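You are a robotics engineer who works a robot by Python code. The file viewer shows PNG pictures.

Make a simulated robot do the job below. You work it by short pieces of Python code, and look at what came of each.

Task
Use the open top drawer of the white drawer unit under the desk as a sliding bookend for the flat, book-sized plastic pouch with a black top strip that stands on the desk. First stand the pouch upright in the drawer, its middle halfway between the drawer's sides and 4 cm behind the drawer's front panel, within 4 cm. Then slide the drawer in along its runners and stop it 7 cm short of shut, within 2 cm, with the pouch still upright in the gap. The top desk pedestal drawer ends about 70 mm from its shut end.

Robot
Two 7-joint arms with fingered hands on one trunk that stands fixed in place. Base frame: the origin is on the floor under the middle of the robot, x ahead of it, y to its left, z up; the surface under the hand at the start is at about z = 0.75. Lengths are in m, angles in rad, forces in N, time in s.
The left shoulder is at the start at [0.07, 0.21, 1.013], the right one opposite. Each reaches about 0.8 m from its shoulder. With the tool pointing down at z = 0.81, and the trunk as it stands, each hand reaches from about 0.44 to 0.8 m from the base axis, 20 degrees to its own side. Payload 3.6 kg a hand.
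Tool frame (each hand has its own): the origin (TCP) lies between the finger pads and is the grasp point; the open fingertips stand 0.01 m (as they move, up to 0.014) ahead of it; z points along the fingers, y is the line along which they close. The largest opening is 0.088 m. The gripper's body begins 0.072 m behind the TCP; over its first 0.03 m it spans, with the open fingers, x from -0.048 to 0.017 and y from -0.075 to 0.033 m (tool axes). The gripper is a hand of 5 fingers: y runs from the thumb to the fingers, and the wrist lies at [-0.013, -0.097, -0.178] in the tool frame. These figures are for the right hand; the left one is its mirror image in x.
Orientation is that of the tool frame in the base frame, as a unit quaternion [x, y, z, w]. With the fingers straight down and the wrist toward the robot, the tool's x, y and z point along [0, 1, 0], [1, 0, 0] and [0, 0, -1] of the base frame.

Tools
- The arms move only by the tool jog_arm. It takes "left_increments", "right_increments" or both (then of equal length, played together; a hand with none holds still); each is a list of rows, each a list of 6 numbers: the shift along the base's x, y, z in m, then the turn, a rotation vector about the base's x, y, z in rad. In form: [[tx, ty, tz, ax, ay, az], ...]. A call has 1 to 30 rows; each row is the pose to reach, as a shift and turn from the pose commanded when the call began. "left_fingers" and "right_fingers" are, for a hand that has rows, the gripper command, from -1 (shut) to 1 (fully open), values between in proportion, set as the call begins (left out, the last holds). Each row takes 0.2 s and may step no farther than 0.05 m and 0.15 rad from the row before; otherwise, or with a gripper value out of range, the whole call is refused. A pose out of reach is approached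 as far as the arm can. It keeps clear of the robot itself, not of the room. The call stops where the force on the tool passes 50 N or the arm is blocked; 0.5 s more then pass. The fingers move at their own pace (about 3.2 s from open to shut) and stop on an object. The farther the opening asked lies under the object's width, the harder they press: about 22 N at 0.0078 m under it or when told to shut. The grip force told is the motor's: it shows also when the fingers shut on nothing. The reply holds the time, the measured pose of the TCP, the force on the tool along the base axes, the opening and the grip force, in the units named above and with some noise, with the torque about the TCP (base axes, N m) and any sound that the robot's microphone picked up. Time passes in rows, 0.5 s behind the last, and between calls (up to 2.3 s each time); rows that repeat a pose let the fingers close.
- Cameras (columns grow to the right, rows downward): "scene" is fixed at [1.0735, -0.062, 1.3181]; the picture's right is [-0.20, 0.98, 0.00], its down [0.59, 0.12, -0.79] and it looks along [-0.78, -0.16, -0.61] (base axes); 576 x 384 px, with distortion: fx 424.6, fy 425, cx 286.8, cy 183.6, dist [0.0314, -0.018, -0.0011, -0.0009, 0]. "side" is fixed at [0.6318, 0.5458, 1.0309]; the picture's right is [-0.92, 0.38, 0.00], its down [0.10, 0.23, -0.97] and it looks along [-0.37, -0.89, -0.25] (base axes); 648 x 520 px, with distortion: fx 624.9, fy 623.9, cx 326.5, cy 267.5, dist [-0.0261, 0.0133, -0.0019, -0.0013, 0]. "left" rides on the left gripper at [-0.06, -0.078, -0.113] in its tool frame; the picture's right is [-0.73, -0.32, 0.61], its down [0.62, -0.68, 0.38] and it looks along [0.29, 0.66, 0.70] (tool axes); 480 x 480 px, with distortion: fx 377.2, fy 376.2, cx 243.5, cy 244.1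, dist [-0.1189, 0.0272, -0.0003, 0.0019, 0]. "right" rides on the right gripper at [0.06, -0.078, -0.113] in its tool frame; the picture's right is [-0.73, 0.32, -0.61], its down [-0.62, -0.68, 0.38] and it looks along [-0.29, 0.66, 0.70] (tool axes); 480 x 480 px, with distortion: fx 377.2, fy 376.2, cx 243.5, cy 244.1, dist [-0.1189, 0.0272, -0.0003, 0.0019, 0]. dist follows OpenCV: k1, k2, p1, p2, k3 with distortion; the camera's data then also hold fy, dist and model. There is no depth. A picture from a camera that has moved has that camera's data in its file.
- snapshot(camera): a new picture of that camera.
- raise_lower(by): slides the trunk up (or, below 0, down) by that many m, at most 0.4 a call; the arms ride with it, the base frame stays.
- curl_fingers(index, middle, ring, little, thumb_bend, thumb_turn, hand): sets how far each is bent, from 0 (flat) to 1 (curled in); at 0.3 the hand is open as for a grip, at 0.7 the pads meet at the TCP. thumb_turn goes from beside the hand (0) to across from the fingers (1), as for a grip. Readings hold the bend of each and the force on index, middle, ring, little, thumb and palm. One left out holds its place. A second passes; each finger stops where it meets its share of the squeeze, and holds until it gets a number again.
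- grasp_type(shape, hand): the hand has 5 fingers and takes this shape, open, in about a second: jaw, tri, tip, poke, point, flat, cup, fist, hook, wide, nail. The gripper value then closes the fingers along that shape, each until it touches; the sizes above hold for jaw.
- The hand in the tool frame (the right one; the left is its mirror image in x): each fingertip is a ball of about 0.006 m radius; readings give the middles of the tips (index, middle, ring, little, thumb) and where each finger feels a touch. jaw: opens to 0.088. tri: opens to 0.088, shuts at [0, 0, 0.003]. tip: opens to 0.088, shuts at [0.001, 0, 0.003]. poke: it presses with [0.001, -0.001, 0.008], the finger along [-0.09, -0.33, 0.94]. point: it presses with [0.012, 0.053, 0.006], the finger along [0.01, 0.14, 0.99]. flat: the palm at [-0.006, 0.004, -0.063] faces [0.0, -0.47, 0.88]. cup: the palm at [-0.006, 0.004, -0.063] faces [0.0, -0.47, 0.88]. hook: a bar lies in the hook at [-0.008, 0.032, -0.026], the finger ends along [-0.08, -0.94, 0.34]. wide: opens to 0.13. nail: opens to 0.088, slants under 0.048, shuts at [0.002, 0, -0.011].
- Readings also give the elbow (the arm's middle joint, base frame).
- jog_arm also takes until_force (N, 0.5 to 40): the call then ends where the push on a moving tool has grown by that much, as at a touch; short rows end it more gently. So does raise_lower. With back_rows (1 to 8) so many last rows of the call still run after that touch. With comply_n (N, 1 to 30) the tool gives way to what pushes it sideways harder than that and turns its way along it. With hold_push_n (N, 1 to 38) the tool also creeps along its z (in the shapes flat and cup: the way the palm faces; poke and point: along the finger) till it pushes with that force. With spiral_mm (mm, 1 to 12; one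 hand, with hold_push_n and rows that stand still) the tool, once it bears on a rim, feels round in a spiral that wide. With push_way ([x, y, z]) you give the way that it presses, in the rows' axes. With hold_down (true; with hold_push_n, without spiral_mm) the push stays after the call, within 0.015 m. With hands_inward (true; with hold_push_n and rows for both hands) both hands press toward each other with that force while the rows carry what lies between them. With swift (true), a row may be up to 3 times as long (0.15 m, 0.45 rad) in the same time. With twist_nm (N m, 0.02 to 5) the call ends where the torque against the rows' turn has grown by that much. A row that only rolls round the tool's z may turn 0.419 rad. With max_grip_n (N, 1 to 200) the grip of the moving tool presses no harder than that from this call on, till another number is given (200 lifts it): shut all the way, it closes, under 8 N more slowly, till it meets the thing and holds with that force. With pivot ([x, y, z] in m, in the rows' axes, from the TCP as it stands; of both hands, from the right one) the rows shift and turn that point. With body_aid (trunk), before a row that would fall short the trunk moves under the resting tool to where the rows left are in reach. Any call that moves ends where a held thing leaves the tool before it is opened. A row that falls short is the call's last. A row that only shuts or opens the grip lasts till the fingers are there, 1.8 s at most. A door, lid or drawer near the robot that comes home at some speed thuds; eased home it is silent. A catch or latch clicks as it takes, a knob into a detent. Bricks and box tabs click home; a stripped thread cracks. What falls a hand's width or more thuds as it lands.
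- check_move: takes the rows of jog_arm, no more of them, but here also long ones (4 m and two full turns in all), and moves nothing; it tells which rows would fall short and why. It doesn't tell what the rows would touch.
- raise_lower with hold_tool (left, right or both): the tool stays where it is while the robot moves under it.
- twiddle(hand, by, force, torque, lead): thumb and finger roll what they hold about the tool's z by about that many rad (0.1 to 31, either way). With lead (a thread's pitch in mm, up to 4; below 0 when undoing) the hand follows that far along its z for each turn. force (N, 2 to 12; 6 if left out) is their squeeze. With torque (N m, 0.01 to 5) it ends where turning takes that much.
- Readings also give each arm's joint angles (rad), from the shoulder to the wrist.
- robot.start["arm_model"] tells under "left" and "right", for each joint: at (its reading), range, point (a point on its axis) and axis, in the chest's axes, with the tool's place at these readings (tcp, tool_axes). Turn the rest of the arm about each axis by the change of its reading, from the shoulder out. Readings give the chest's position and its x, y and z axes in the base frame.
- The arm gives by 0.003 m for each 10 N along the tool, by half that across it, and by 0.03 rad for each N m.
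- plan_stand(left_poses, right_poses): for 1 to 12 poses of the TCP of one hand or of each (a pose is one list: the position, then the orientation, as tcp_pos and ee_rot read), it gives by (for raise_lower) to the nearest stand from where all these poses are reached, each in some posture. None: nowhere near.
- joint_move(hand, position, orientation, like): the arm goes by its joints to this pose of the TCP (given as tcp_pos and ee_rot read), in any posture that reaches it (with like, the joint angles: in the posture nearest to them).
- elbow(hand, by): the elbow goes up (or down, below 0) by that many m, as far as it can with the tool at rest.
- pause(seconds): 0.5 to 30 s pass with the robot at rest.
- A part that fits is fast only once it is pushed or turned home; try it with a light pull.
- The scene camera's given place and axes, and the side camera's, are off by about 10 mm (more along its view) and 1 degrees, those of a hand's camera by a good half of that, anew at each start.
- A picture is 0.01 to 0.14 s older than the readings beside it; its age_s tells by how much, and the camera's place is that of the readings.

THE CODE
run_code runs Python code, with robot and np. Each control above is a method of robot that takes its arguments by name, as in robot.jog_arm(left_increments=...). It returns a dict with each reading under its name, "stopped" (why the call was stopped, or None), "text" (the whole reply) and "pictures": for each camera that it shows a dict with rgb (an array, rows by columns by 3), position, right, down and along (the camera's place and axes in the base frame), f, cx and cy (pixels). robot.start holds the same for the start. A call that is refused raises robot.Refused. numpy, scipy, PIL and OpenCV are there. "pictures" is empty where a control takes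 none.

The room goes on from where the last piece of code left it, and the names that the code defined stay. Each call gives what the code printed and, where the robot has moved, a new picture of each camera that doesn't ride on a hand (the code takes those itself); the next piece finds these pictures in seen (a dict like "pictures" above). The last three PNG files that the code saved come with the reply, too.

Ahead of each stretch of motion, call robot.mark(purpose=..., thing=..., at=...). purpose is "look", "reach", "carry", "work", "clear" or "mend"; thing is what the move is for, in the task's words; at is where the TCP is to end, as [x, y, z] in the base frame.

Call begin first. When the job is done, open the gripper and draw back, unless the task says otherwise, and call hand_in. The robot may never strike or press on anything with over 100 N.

Request:
begin()

```text
The code runs in /workdir/runs/start0.
t: 0.0
left_tcp_pos: [0.5619, -0.0822, 1.0393]
left_ee_rot: [0.707, 0.707, 0.0, 0.0]
left_contact_force: [-0.1, 0.3, 0.2]
left_wrist_torque: [0.02, 0.0, 0.0]
left_gripper_width: 0.0878
left_finger_force: 0.0
left_shape: jaw
left_bend: [0.3, 0.3, 0.3, 0.3, 0.3, 0.97]
left_finger forces: [0.1, 0.0, 0.0, 0.0, 0.0, 0.1]
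left_fingertips: [[-0.0054, 0.0489, 0.0022], [0.0083, 0.0501, 0.0031], [0.0231, 0.0497, -0.0002], [0.0357, 0.049, -0.0162], [0.0004, -0.0501, 0.0007]]
left_joint angles: [2.143, 0.03, -1.712, 1.222, 1.55, -1.41, 1.201]
left_elbow: [0.3307, 0.1883, 1.1755]
right_tcp_pos: [0.3685, -0.4331, 1.0453]
right_ee_rot: [0.707, 0.707, -0.001, -0.001]
right_contact_force: [0.0, 0.1, -0.1]
right_wrist_torque: [0.0, 0.03, -0.02]
right_gripper_width: 0.0879
right_finger_force: 0.2
right_shape: jaw
right_bend: [0.3, 0.3, 0.3, 0.3, 0.3, 0.97]
right_finger forces: [0.0, 0.0, 0.0, 0.1, 0.0, 0.0]
right_fingertips: [[0.0052, 0.0491, 0.0017], [-0.0087, 0.0504, 0.0031], [-0.0227, 0.05, 0.0004], [-0.0356, 0.0477, -0.0157], [-0.0002, -0.0495, 0.0009]]
right_joint angles: [0.745, 2.089, -0.325, 1.997, 1.986, -1.192, 0.232]
right_elbow: [-0.0095, -0.4819, 1.1342]
trunk travel left (down, up): [-0.549, 0.391]
chest position: [0.0021, -0.0011, 1.0129]
chest axes: [[1.0, -0.0004, -0.002], [0.0004, 1.0, 0.0018], [0.002, -0.0018, 1.0]]
at 0 s; pictures: scene, side
```

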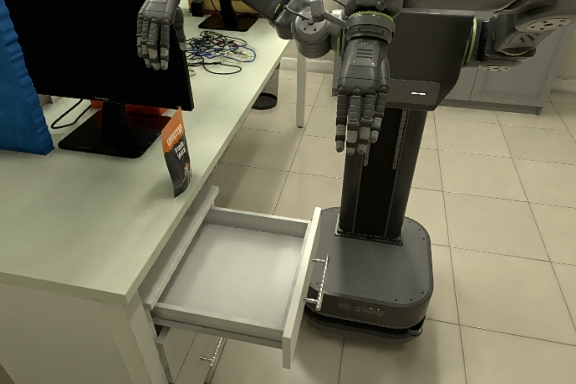

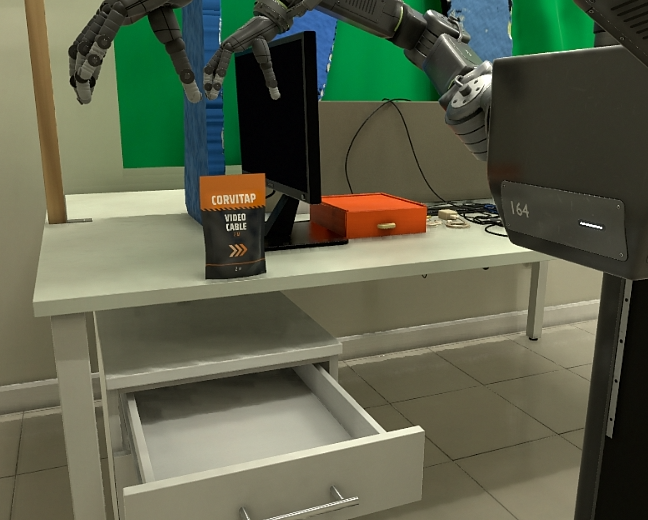

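```python
import cv2, json
from PIL import Image
print(robot.start.keys())
P=robot.start['pictures']
for k,v in P.items():
    print(k,{a:b for a,b in v.items() if a!='rgb'})
print(robot.start['arm_model'])
def save(pic,name,scale=2,crop=None):
    im=pic['rgb']
    if crop: im=im[crop[1]:crop[3],crop[0]:crop[2]]
    im=cv2.resize(np.ascontiguousarray(im),None,fx=scale,fy=scale,interpolation=cv2.INTER_CUBIC)
    Image.fromarray(im).save(name)
save(P['scene'],'scene.png',2.5); save(P['side'],'side.png',2.2)
```

```text
dict_keys(['stopped', 'text', 't', 'left_tcp_pos', 'left_ee_rot', 'left_contact_force', 'left_wrist_torque', 'left_gripper_width', 'left_finger_force', 'left_shape', 'left_bend', 'left_finger forces', 'left_fingertips', 'left_joint angles', 'left_elbow', 'right_tcp_pos', 'right_ee_rot', 'right_contact_force', 'right_wrist_torque', 'right_gripper_width', 'right_finger_force', 'right_shape', 'right_bend', 'right_finger forces', 'right_fingertips', 'right_joint angles', 'right_elbow', 'trunk travel left (down, up)', 'chest position', 'chest axes', 'pictures', 'arm_model'])
scene {'position': array([ 1.0735, -0.062 ,  1.3181]), 'right': array([-0.2046,  0.9789,  0.    ]), 'down': array([ 0.5944,  0.1242, -0.7945]), 'along': array([-0.7777, -0.1625, -0.6073]), 'f': 424.6, 'cx': 286.8, 'cy': 183.6, 'fy': 425.0, 'dist': array([ 0.0314, -0.018 , -0.0011, -0.0009,  0.    ]), 'model': 'radial', 'age_s': 0.044}
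right {'position': array([ 0.2914, -0.3743,  1.1609]), 'right': array([ 0.3241, -0.7279,  0.6042]), 'down': array([-0.6822, -0.6223, -0.3837]), 'along': array([ 0.6553, -0.2879, -0.6983]), 'f': 377.2, 'cx': 243.5, 'cy': 244.1, 'fy': 376.2, 'dist': array([-0.1189,  0.0272, -0.0003,  0.0019,  0.    ]), 'model': 'radial', 'age_s': 0.034}
left {'position': array([ 0.4845, -0.1424,  1.1512]), 'right': array([-0.324 , -0.725 , -0.6078]), 'down': array([-0.6812,  0.6247, -0.3819]), 'along': array([ 0.6565,  0.2902, -0.6962]), 'f': 377.2, 'cx': 243.5, 'cy': 244.1, 'fy': 376.2, 'dist': array([-0.1189,  0.0272, -0.0003,  0.0019,  0.    ]), 'model': 'radial', 'age_s': 0.049}
side {'position': array([0.6318, 0.5458, 1.0309]), 'right': array([-0.9242,  0.382 ,  0.    ]), 'down': array([ 0.0967,  0.2339, -0.9675]), 'along': array([-0.3696, -0.8941, -0.253 ]), 'f': 624.9, 'cx': 326.5, 'cy': 267.5, 'fy': 623.9, 'dist': array([-0.0261,  0.0133, -0.0019, -0.0013,  0.    ]), 'model': 'radial', 'age_s': 0.024}
{'left': {'at': [2.14361, 0.02967, -1.71234, 1.22225, 1.5502, -1.4104, 1.20044], 'range': [[-1.15192, 2.96706], [-0.40143, 2.56563], [-2.56563, 2.56563], [0.03491, 2.51327], [-2.86234, 2.86234], [-1.41372, 1.41372], [-3.00197, 3.00197]], 'point': [[0.068, 0.1442, 0.0], [0.068, 0.2121, -0.0001], [0.1452, 0.2149, 0.0499], [0.3283, 0.1927, 0.1637], [0.3858, 0.1177, 0.188], [0.4614, -0.0645, 0.206], [0.4946, -0.0646, 0.1622]], 'axis': [[0.0, -1.0, 0.0018], [-0.5436, 0.0015, 0.8393], [-0.8389, -0.0306, -0.5434], [0.5347, 0.1395, -0.8334], [-0.3818, 0.9198, -0.0909], [-0.7427, -0.3638, -0.5622], [-0.604, 0.0017, 0.797]], 'slides': [False, False, False, False, False, False, False], 'tcp': [0.5588, -0.0775, 0.0285], 'tool_axes': [[-0.0006, 1.0, -0.0026], [1.0, 0.0006, 0.0028], [0.0028, -0.0025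, -1.0]]}, 'right': {'at': [0.74473, 2.08951, -0.32411, 1.99613, 1.98618, -1.19223, 0.23213], 'range': [[-1.15192, 2.96706], [-0.40143, 2.56563], [-2.56563, 2.56563], [0.03491, 2.51327], [-2.86234, 2.86234], [-1.41372, 1.41372], [-3.00197, 3.00197]], 'point': [[0.068, -0.1405, 0.0005], [0.068, -0.2085, 0.0007], [0.037, -0.2883, 0.0343], [-0.0096, -0.4793, 0.1256], [0.08, -0.4841, 0.164], [0.2669, -0.4415, 0.2137], [0.3001, -0.4416, 0.1699]], 'axis': [[0.0, -1.0, 0.0018], [-0.7339, -0.0012, -0.6793], [-0.3368, -0.8678, 0.3654], [-0.3254, 0.4714, 0.8197], [0.9438, 0.215, 0.2511], [0.1843, -0.9728, 0.1403], [0.6039, -0.0006, -0.7971]], 'slides': [False, False, False, False, False, False, False], 'tcp': [0.3642, -0.4291, 0.0361], 'tool_axes': [[-0.0009, 1.0, -0.0014], [1.0, 0.0009, 0.0026], [0.0026, -0.0014, -1.0]]}}
at 0 s; pictures: scene.png, side.png
```

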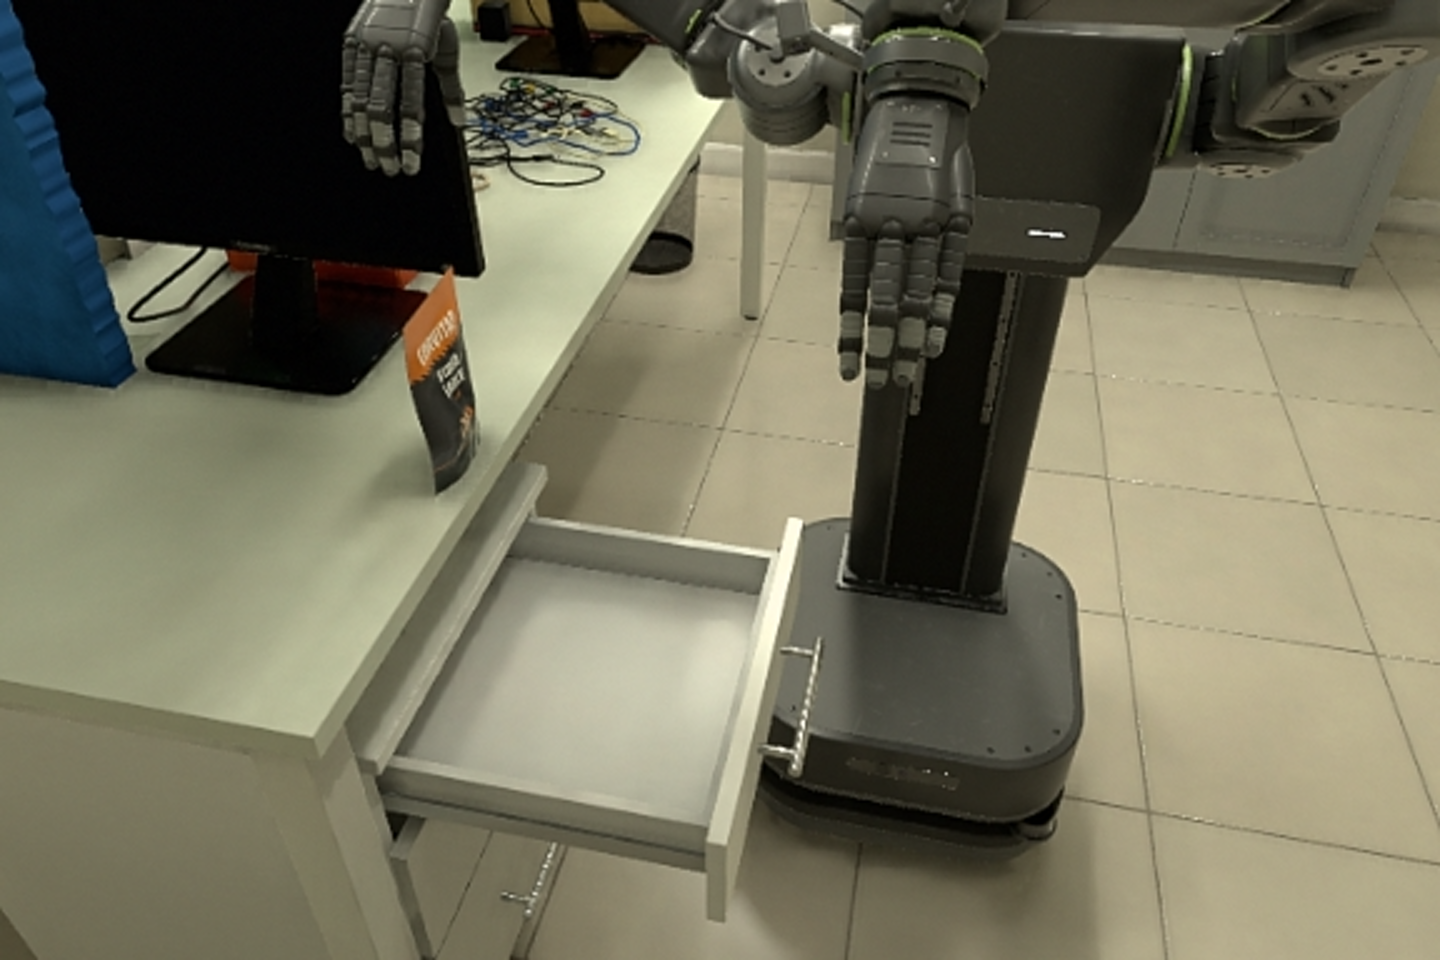

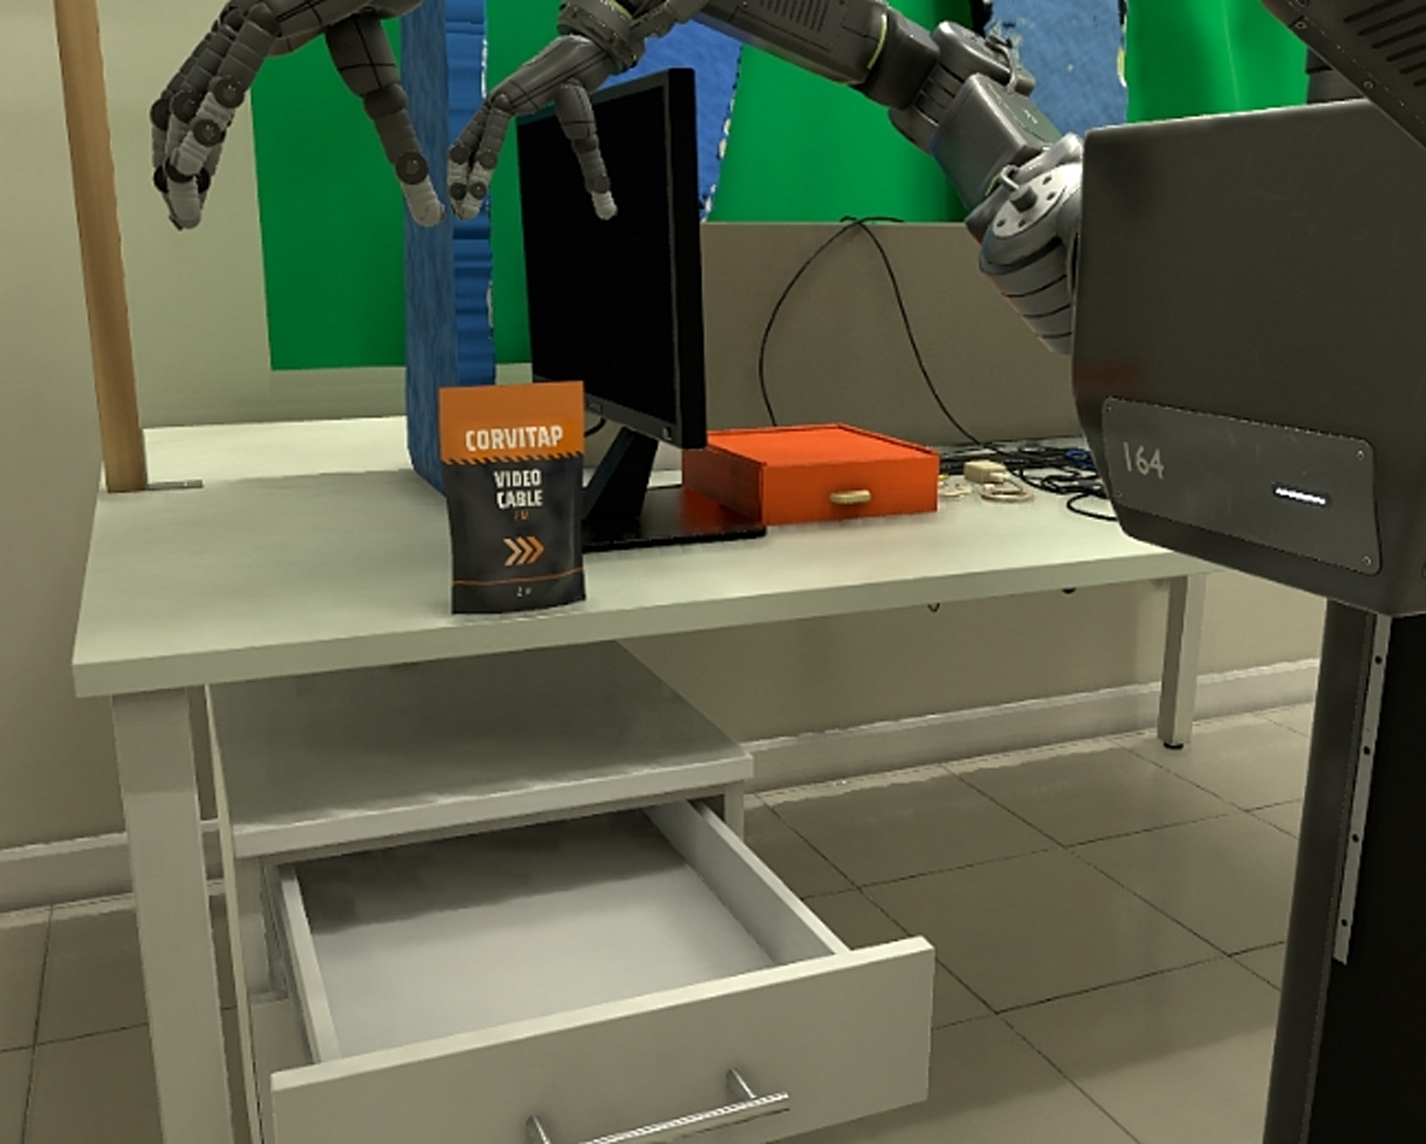

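```python
save(P['left'],'left.png',2); save(P['right'],'right.png',2)
save(P['side'],'side_c.png',7,(185,160,285,295))
```

```text
at 0 s; pictures: left.png, right.png, side_c.png
```

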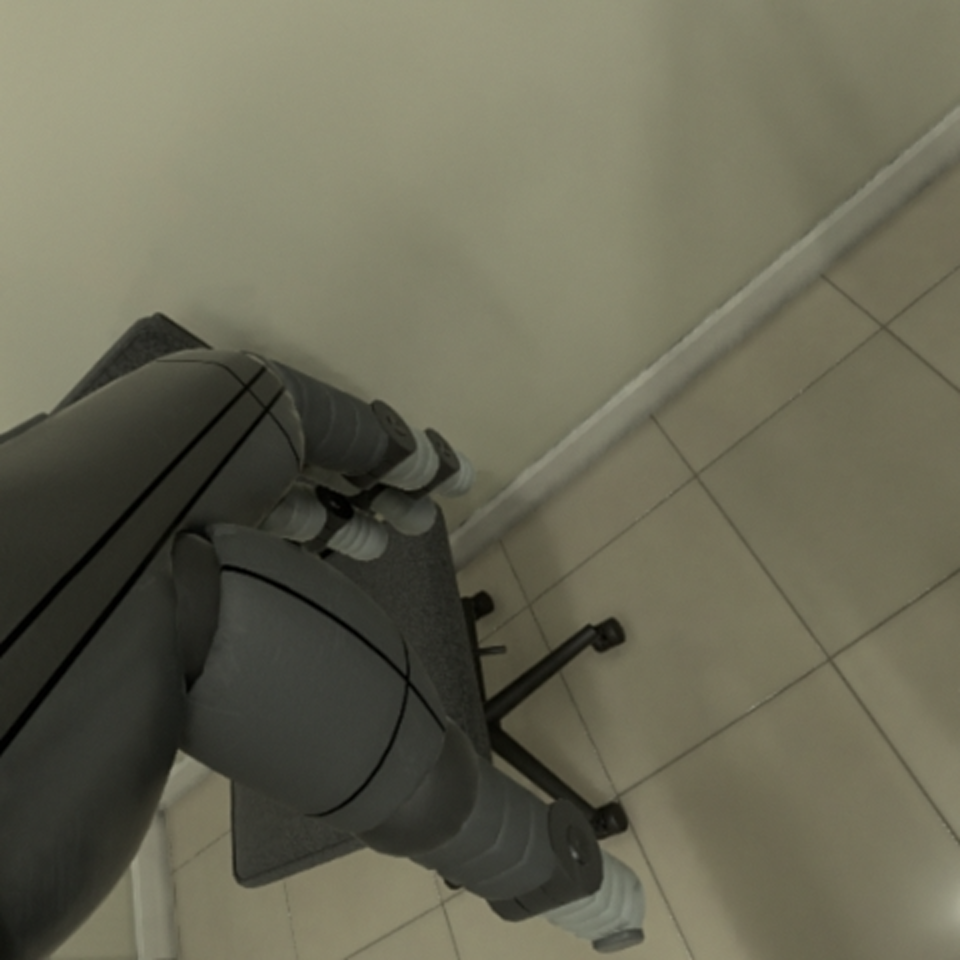

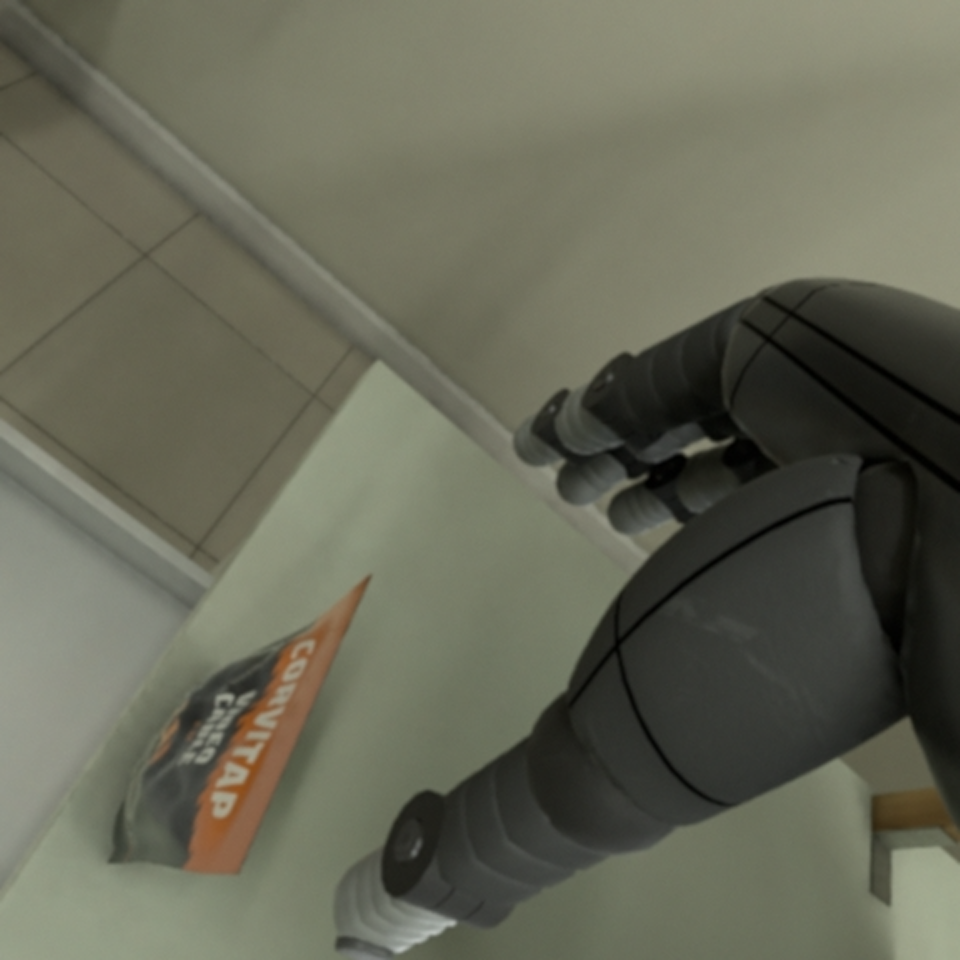

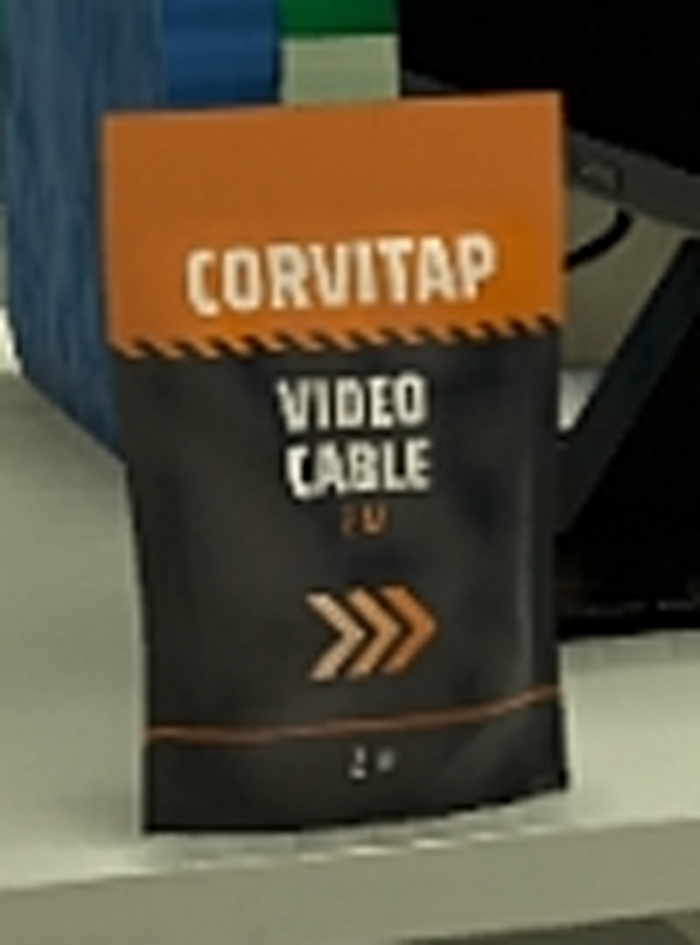

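```python
def grid(pic,name,crop,scale,step=10):
    im=pic['rgb'][crop[1]:crop[3],crop[0]:crop[2]]
    im=cv2.resize(np.ascontiguousarray(im),None,fx=scale,fy=scale,interpolation=cv2.INTER_CUBIC)
    for u in range((crop[0]//step+1)*step,crop[2],step):
        x=int((u-crop[0]+.5)*scale); cv2.line(im,(x,0),(x,8),(255,255,0),1); cv2.putText(im,str(u),(x-12,20),0,0.38,(255,255,0),1)
        for v in range((crop[1]//step+1)*step,crop[3],step):
            y=int((v-crop[1]+.5)*scale); cv2.circle(im,(x,y),1,(0,255,255),-1)
    for v in range((crop[1]//step+1)*step,crop[3],step):
        y=int((v-crop[1]+.5)*scale); cv2.line(im,(0,y),(8,y),(255,255,0),1); cv2.putText(im,str(v),(10,y+4),0,0.38,(255,255,0),1)
    Image.fromarray(im).save(name)
grid(P['scene'],'a.png',(130,170,345,384),6)
grid(P['side'],'b.png',(85,300,440,520),4)
grid(P['scene'],'c.png',(140,95,230,210),9)
```

```text
at 0 s; pictures: a.png, b.png, c.png
```

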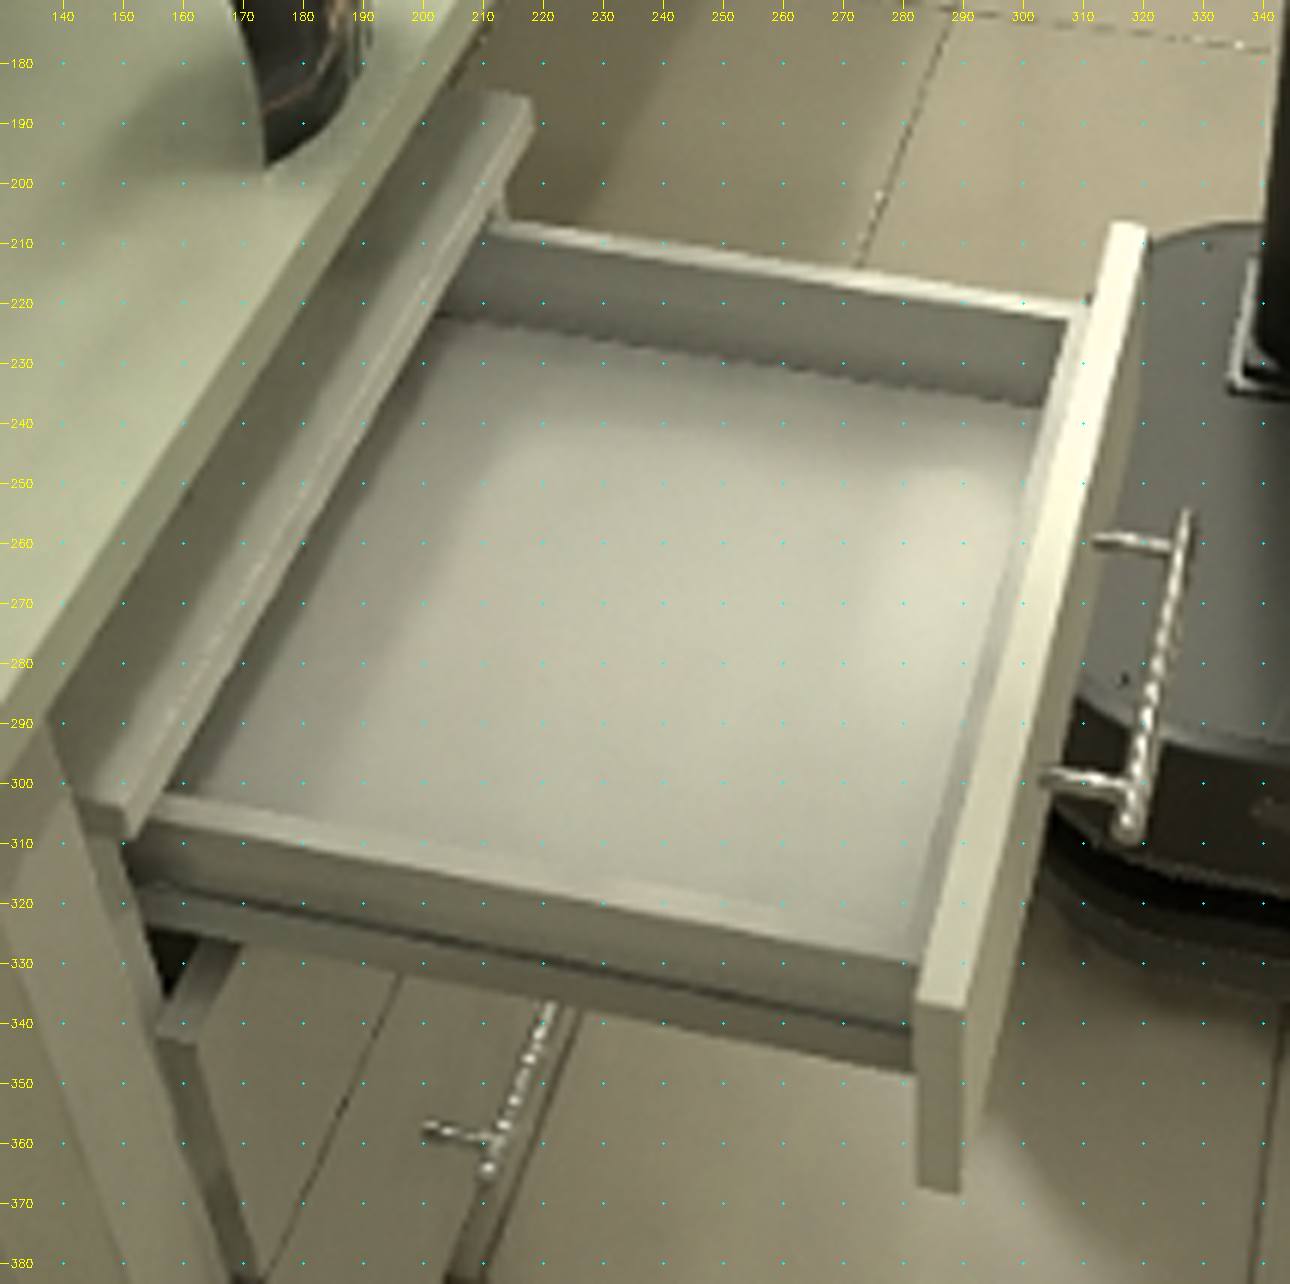

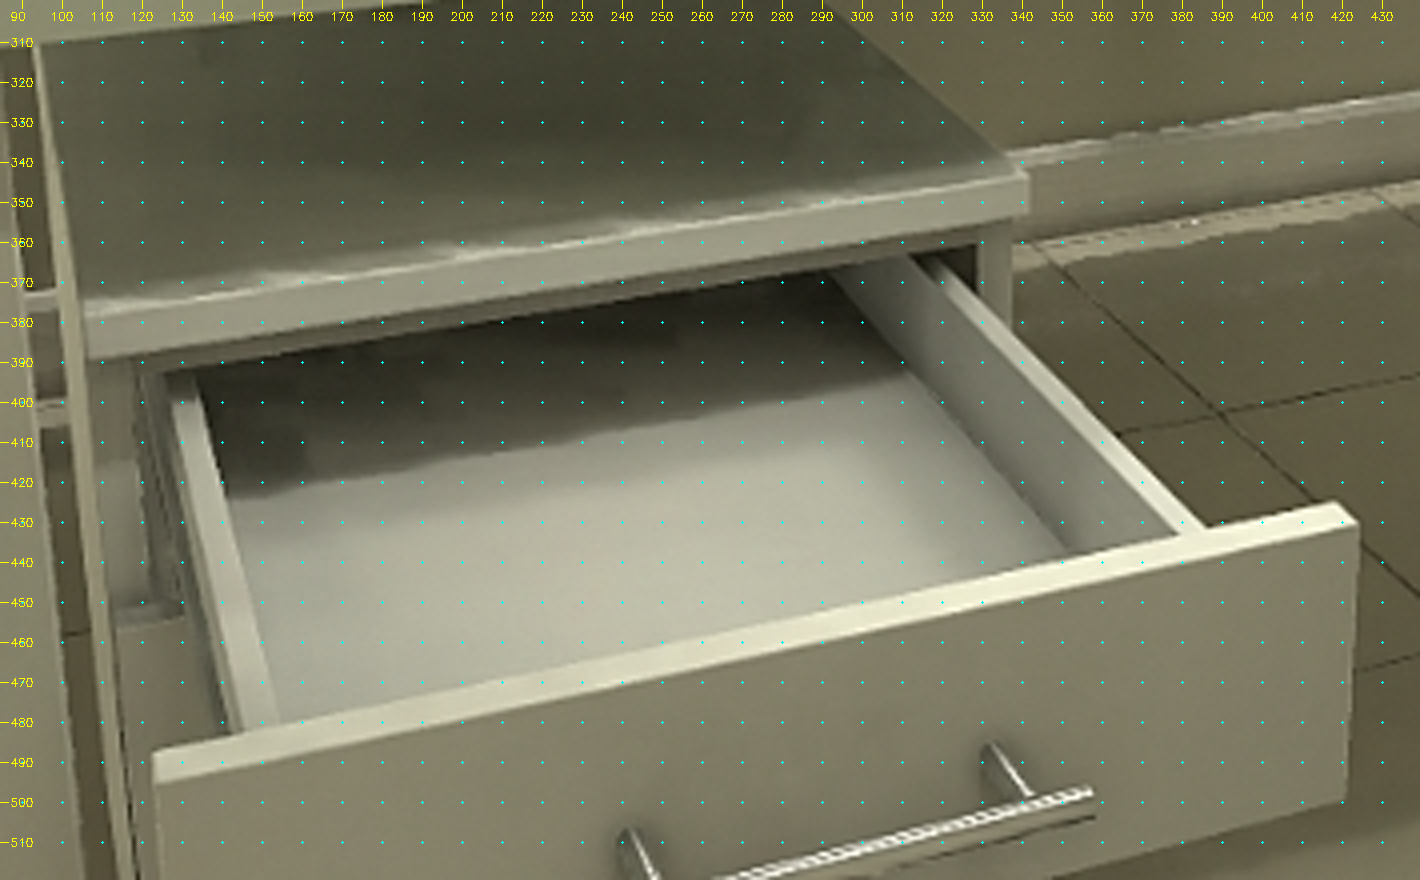

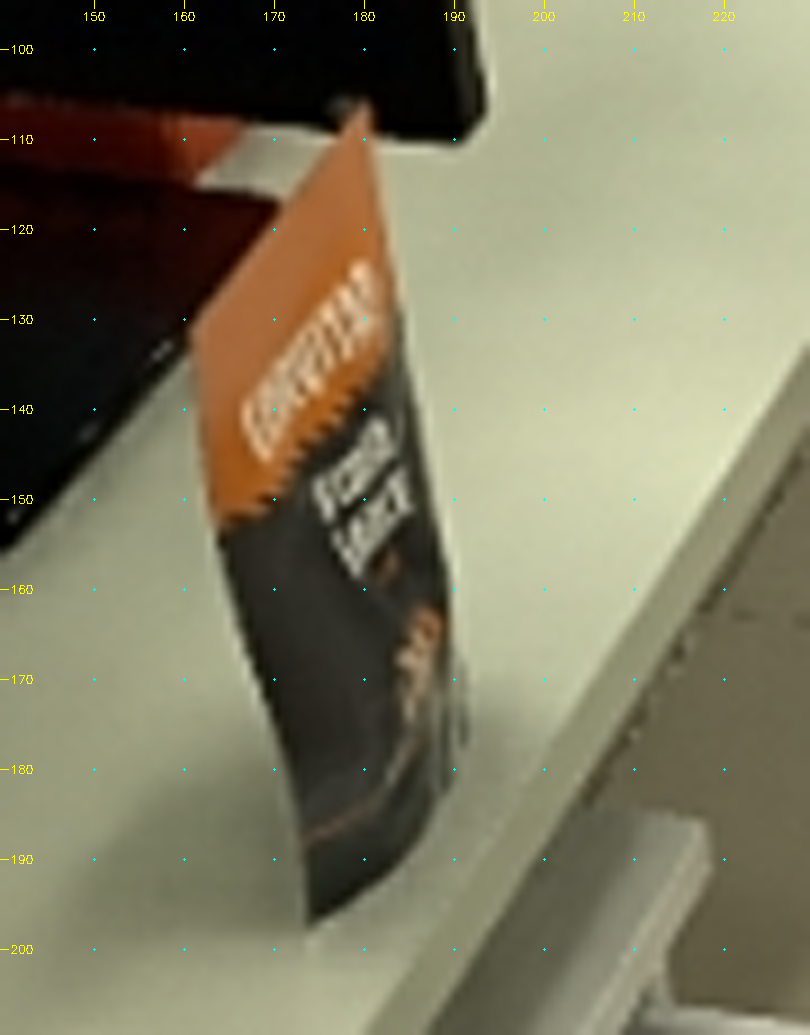

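```python
np.set_printoptions(precision=4,suppress=True)
from scipy.spatial.transform import Rotation as Rot
def KD(p): return np.array([[p['f'],0,p['cx']],[0,p.get('fy',p['f']),p['cy']],[0,0,1.]]),np.array(p.get('dist',np.zeros(5)),float)
def RC(p): return np.array([p['right'],p['down'],p['along']],float)
def ray(p,uv):
    K,D=KD(p); n=cv2.undistortPoints(np.array([[uv]],float),K,D)[0,0]
    d=RC(p).T@np.array([n[0],n[1],1]); return np.array(p['position'],float),d/np.linalg.norm(d)
def proj(p,X):
    K,D=KD(p); X=np.atleast_2d(np.array(X,float)); c=(X-p['position'])@RC(p).T
    return cv2.projectPoints(c,np.zeros(3),np.zeros(3),K,D)[0][:,0]
def tri(*obs):
    A=np.zeros((3,3));b=np.zeros(3);rs=[]
    for p,uv in obs:
        o,d=ray(p,uv);M=np.eye(3)-np.outer(d,d);A+=M;b+=M@o;rs.append((o,M))
    X=np.linalg.solve(A,b); return X,[round(float(np.linalg.norm(M@(X-o))),4) for o,M in rs]
def onplane(p,uv,val,ax=2):
    o,d=ray(p,uv); return o+d*(val-o[ax])/d[ax]
S,D_,Rr=P['scene'],P['side'],P['right']
pts={
'pouch top +x':dict(scene=(160.6,131.2),side=(199.4,176),right=(185.5,287)),
'pouch top -x':dict(scene=(180.3,105.8),side=(264.6,172.5),right=(119.7,436.3)),
'pouch bot +x':dict(scene=(173.8,197.6),side=(205,278.6)),
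'pouch bot -x':dict(side=(265.7,272.4),right=(54.5,430.5)),
'desk corner top':dict(scene=(126,295.2),side=(32.5,302),right=(189.7,180)),
'panel +x top out':dict(scene=(290.2,337.2),side=(123.3,495)),
'panel +x top in':dict(scene=(282.4,336),side=(122.8,487.5)),
'panel -x top out':dict(scene=(320.6,207.2),side=(424,430)),
'panel -x top in':dict(scene=(315,206.5),side=(418.7,425)),
'top -x front top':dict(scene=(217.8,186),side=(341.5,342.7)),
'top -x front bot':dict(scene=(218.7,191),side=(341.5,352.3)),
'handle -x end':dict(scene=(327.3,254.5),side=(357.5,500)),
'post -x':dict(scene=(312,259.3),side=(332,487)),
'post +x':dict(scene=(303.3,298.6),side=(241.5,509)),
}
for k,v in pts.items():
    print(k,*tri(*[(P[c],uv) for c,uv in v.items()]))
    if len(v)==3: print('    two:',*tri(*[(P[c],uv) for c,uv in v.items() if c!='right']))
def tips(r,h):
    R=Rot.from_quat(r[h+'_ee_rot']); return R.apply(np.array(r[h+'_fingertips']))+np.array(r[h+'_tcp_pos'])
for c in ['scene','side']:
    for h in ['left','right']: print(c,h,proj(P[c],tips(robot.start,h)))
print(proj(Rr,tips(robot.start,'right')))
grid(P['scene'],'a.png',(120,0,400,180),5)
grid(P['side'],'b.png',(50,20,300,130),5)
```

```text
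pouch top +x [ 0.4421 -0.4402  0.9178] [0.0084, 0.0047, 0.0058]
    two: [ 0.4443 -0.4325  0.9184] [0.0053, 0.0053]
pouch top -x [ 0.3311 -0.4496  0.9157] [0.0103, 0.0064, 0.006]
    two: [ 0.3372 -0.4388  0.9177] [0.0065, 0.0065]
pouch bot +x [ 0.4419 -0.4365  0.7533] [0.0028, 0.0028]
pouch bot -x [ 0.3325 -0.4504  0.7515] [0.0003, 0.0003]
desk corner top [ 0.697  -0.4124  0.7545] [0.0053, 0.0009, 0.0058]
    two: [ 0.6967 -0.4063  0.7553] [0.0001, 0.0001]
panel +x top out [ 0.6066 -0.1524  0.5768] [0.0016, 0.0016]
panel +x top in [ 0.6063 -0.1682  0.5766] [0.001, 0.001]
panel -x top out [ 0.1929 -0.152   0.5703] [0.0046, 0.0046]
panel -x top in [ 0.1929 -0.1674  0.5704] [0.0048, 0.0048]
top -x front top [ 0.1973 -0.4401  0.6013] [0.005, 0.005]
top -x front bot [ 0.1971 -0.4395  0.5829] [0.0045, 0.0045]
handle -x end [ 0.3137 -0.1148  0.5138] [0.0006, 0.0006]
post -x [ 0.337  -0.1509  0.5156] [0.0026, 0.0026]
post +x [ 0.4645 -0.1506  0.5177] [0.0004, 0.0004]
scene left [[342.1164 139.8671]
 [352.9099 142.1464]
 [365.1689 140.9856]
 [377.1749 130.5043]
 [353.4321 103.7755]]
scene right [[156.7691  57.4197]
 [149.0692  57.8296]
 [141.3043  55.5479]
 [132.91    45.213 ]
 [176.8689  37.707 ]]
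side left [[ 84.1715  97.572 ]
 [ 83.3709  98.451 ]
 [ 84.0546  94.4138]
 [ 83.6381  74.7861]
 [193.1851  96.1468]]
side right [[211.6867  95.7979]
 [208.9236  96.8517]
 [207.171   95.1562]
 [206.3794  84.6567]
 [272.739   95.417 ]]
[[262.2569 228.0783]
 [281.3015 245.3738]
 [304.2821 261.2207]
 [345.5009 269.0427]
 [186.1392 439.1117]]
at 0 s; pictures: a.png, b.png
```

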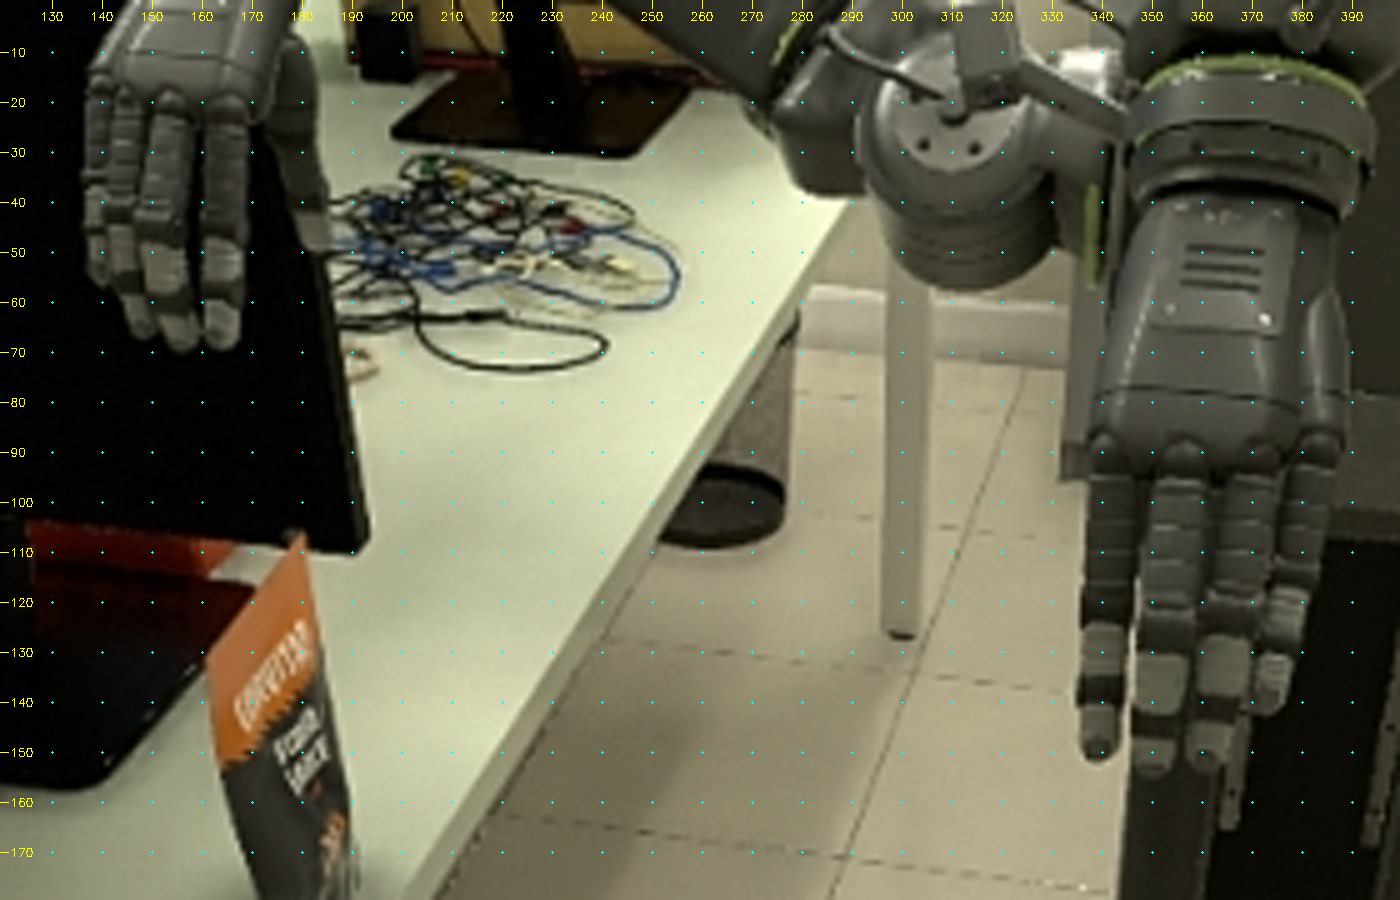

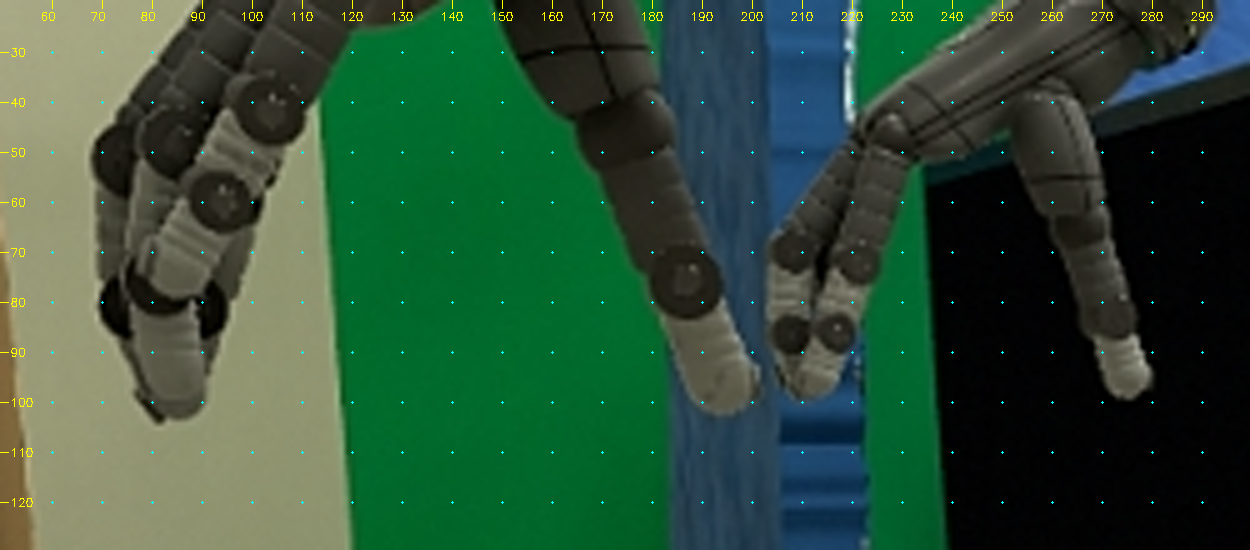

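```python
grid(P['right'],'a.png',(140,170,400,480),4)
grid(P['right'],'b.png',(0,160,220,460),4)
grid(P['side'],'c.png',(20,160,360,330),4)
```

```text
at 0 s; pictures: a.png, b.png, c.png
```

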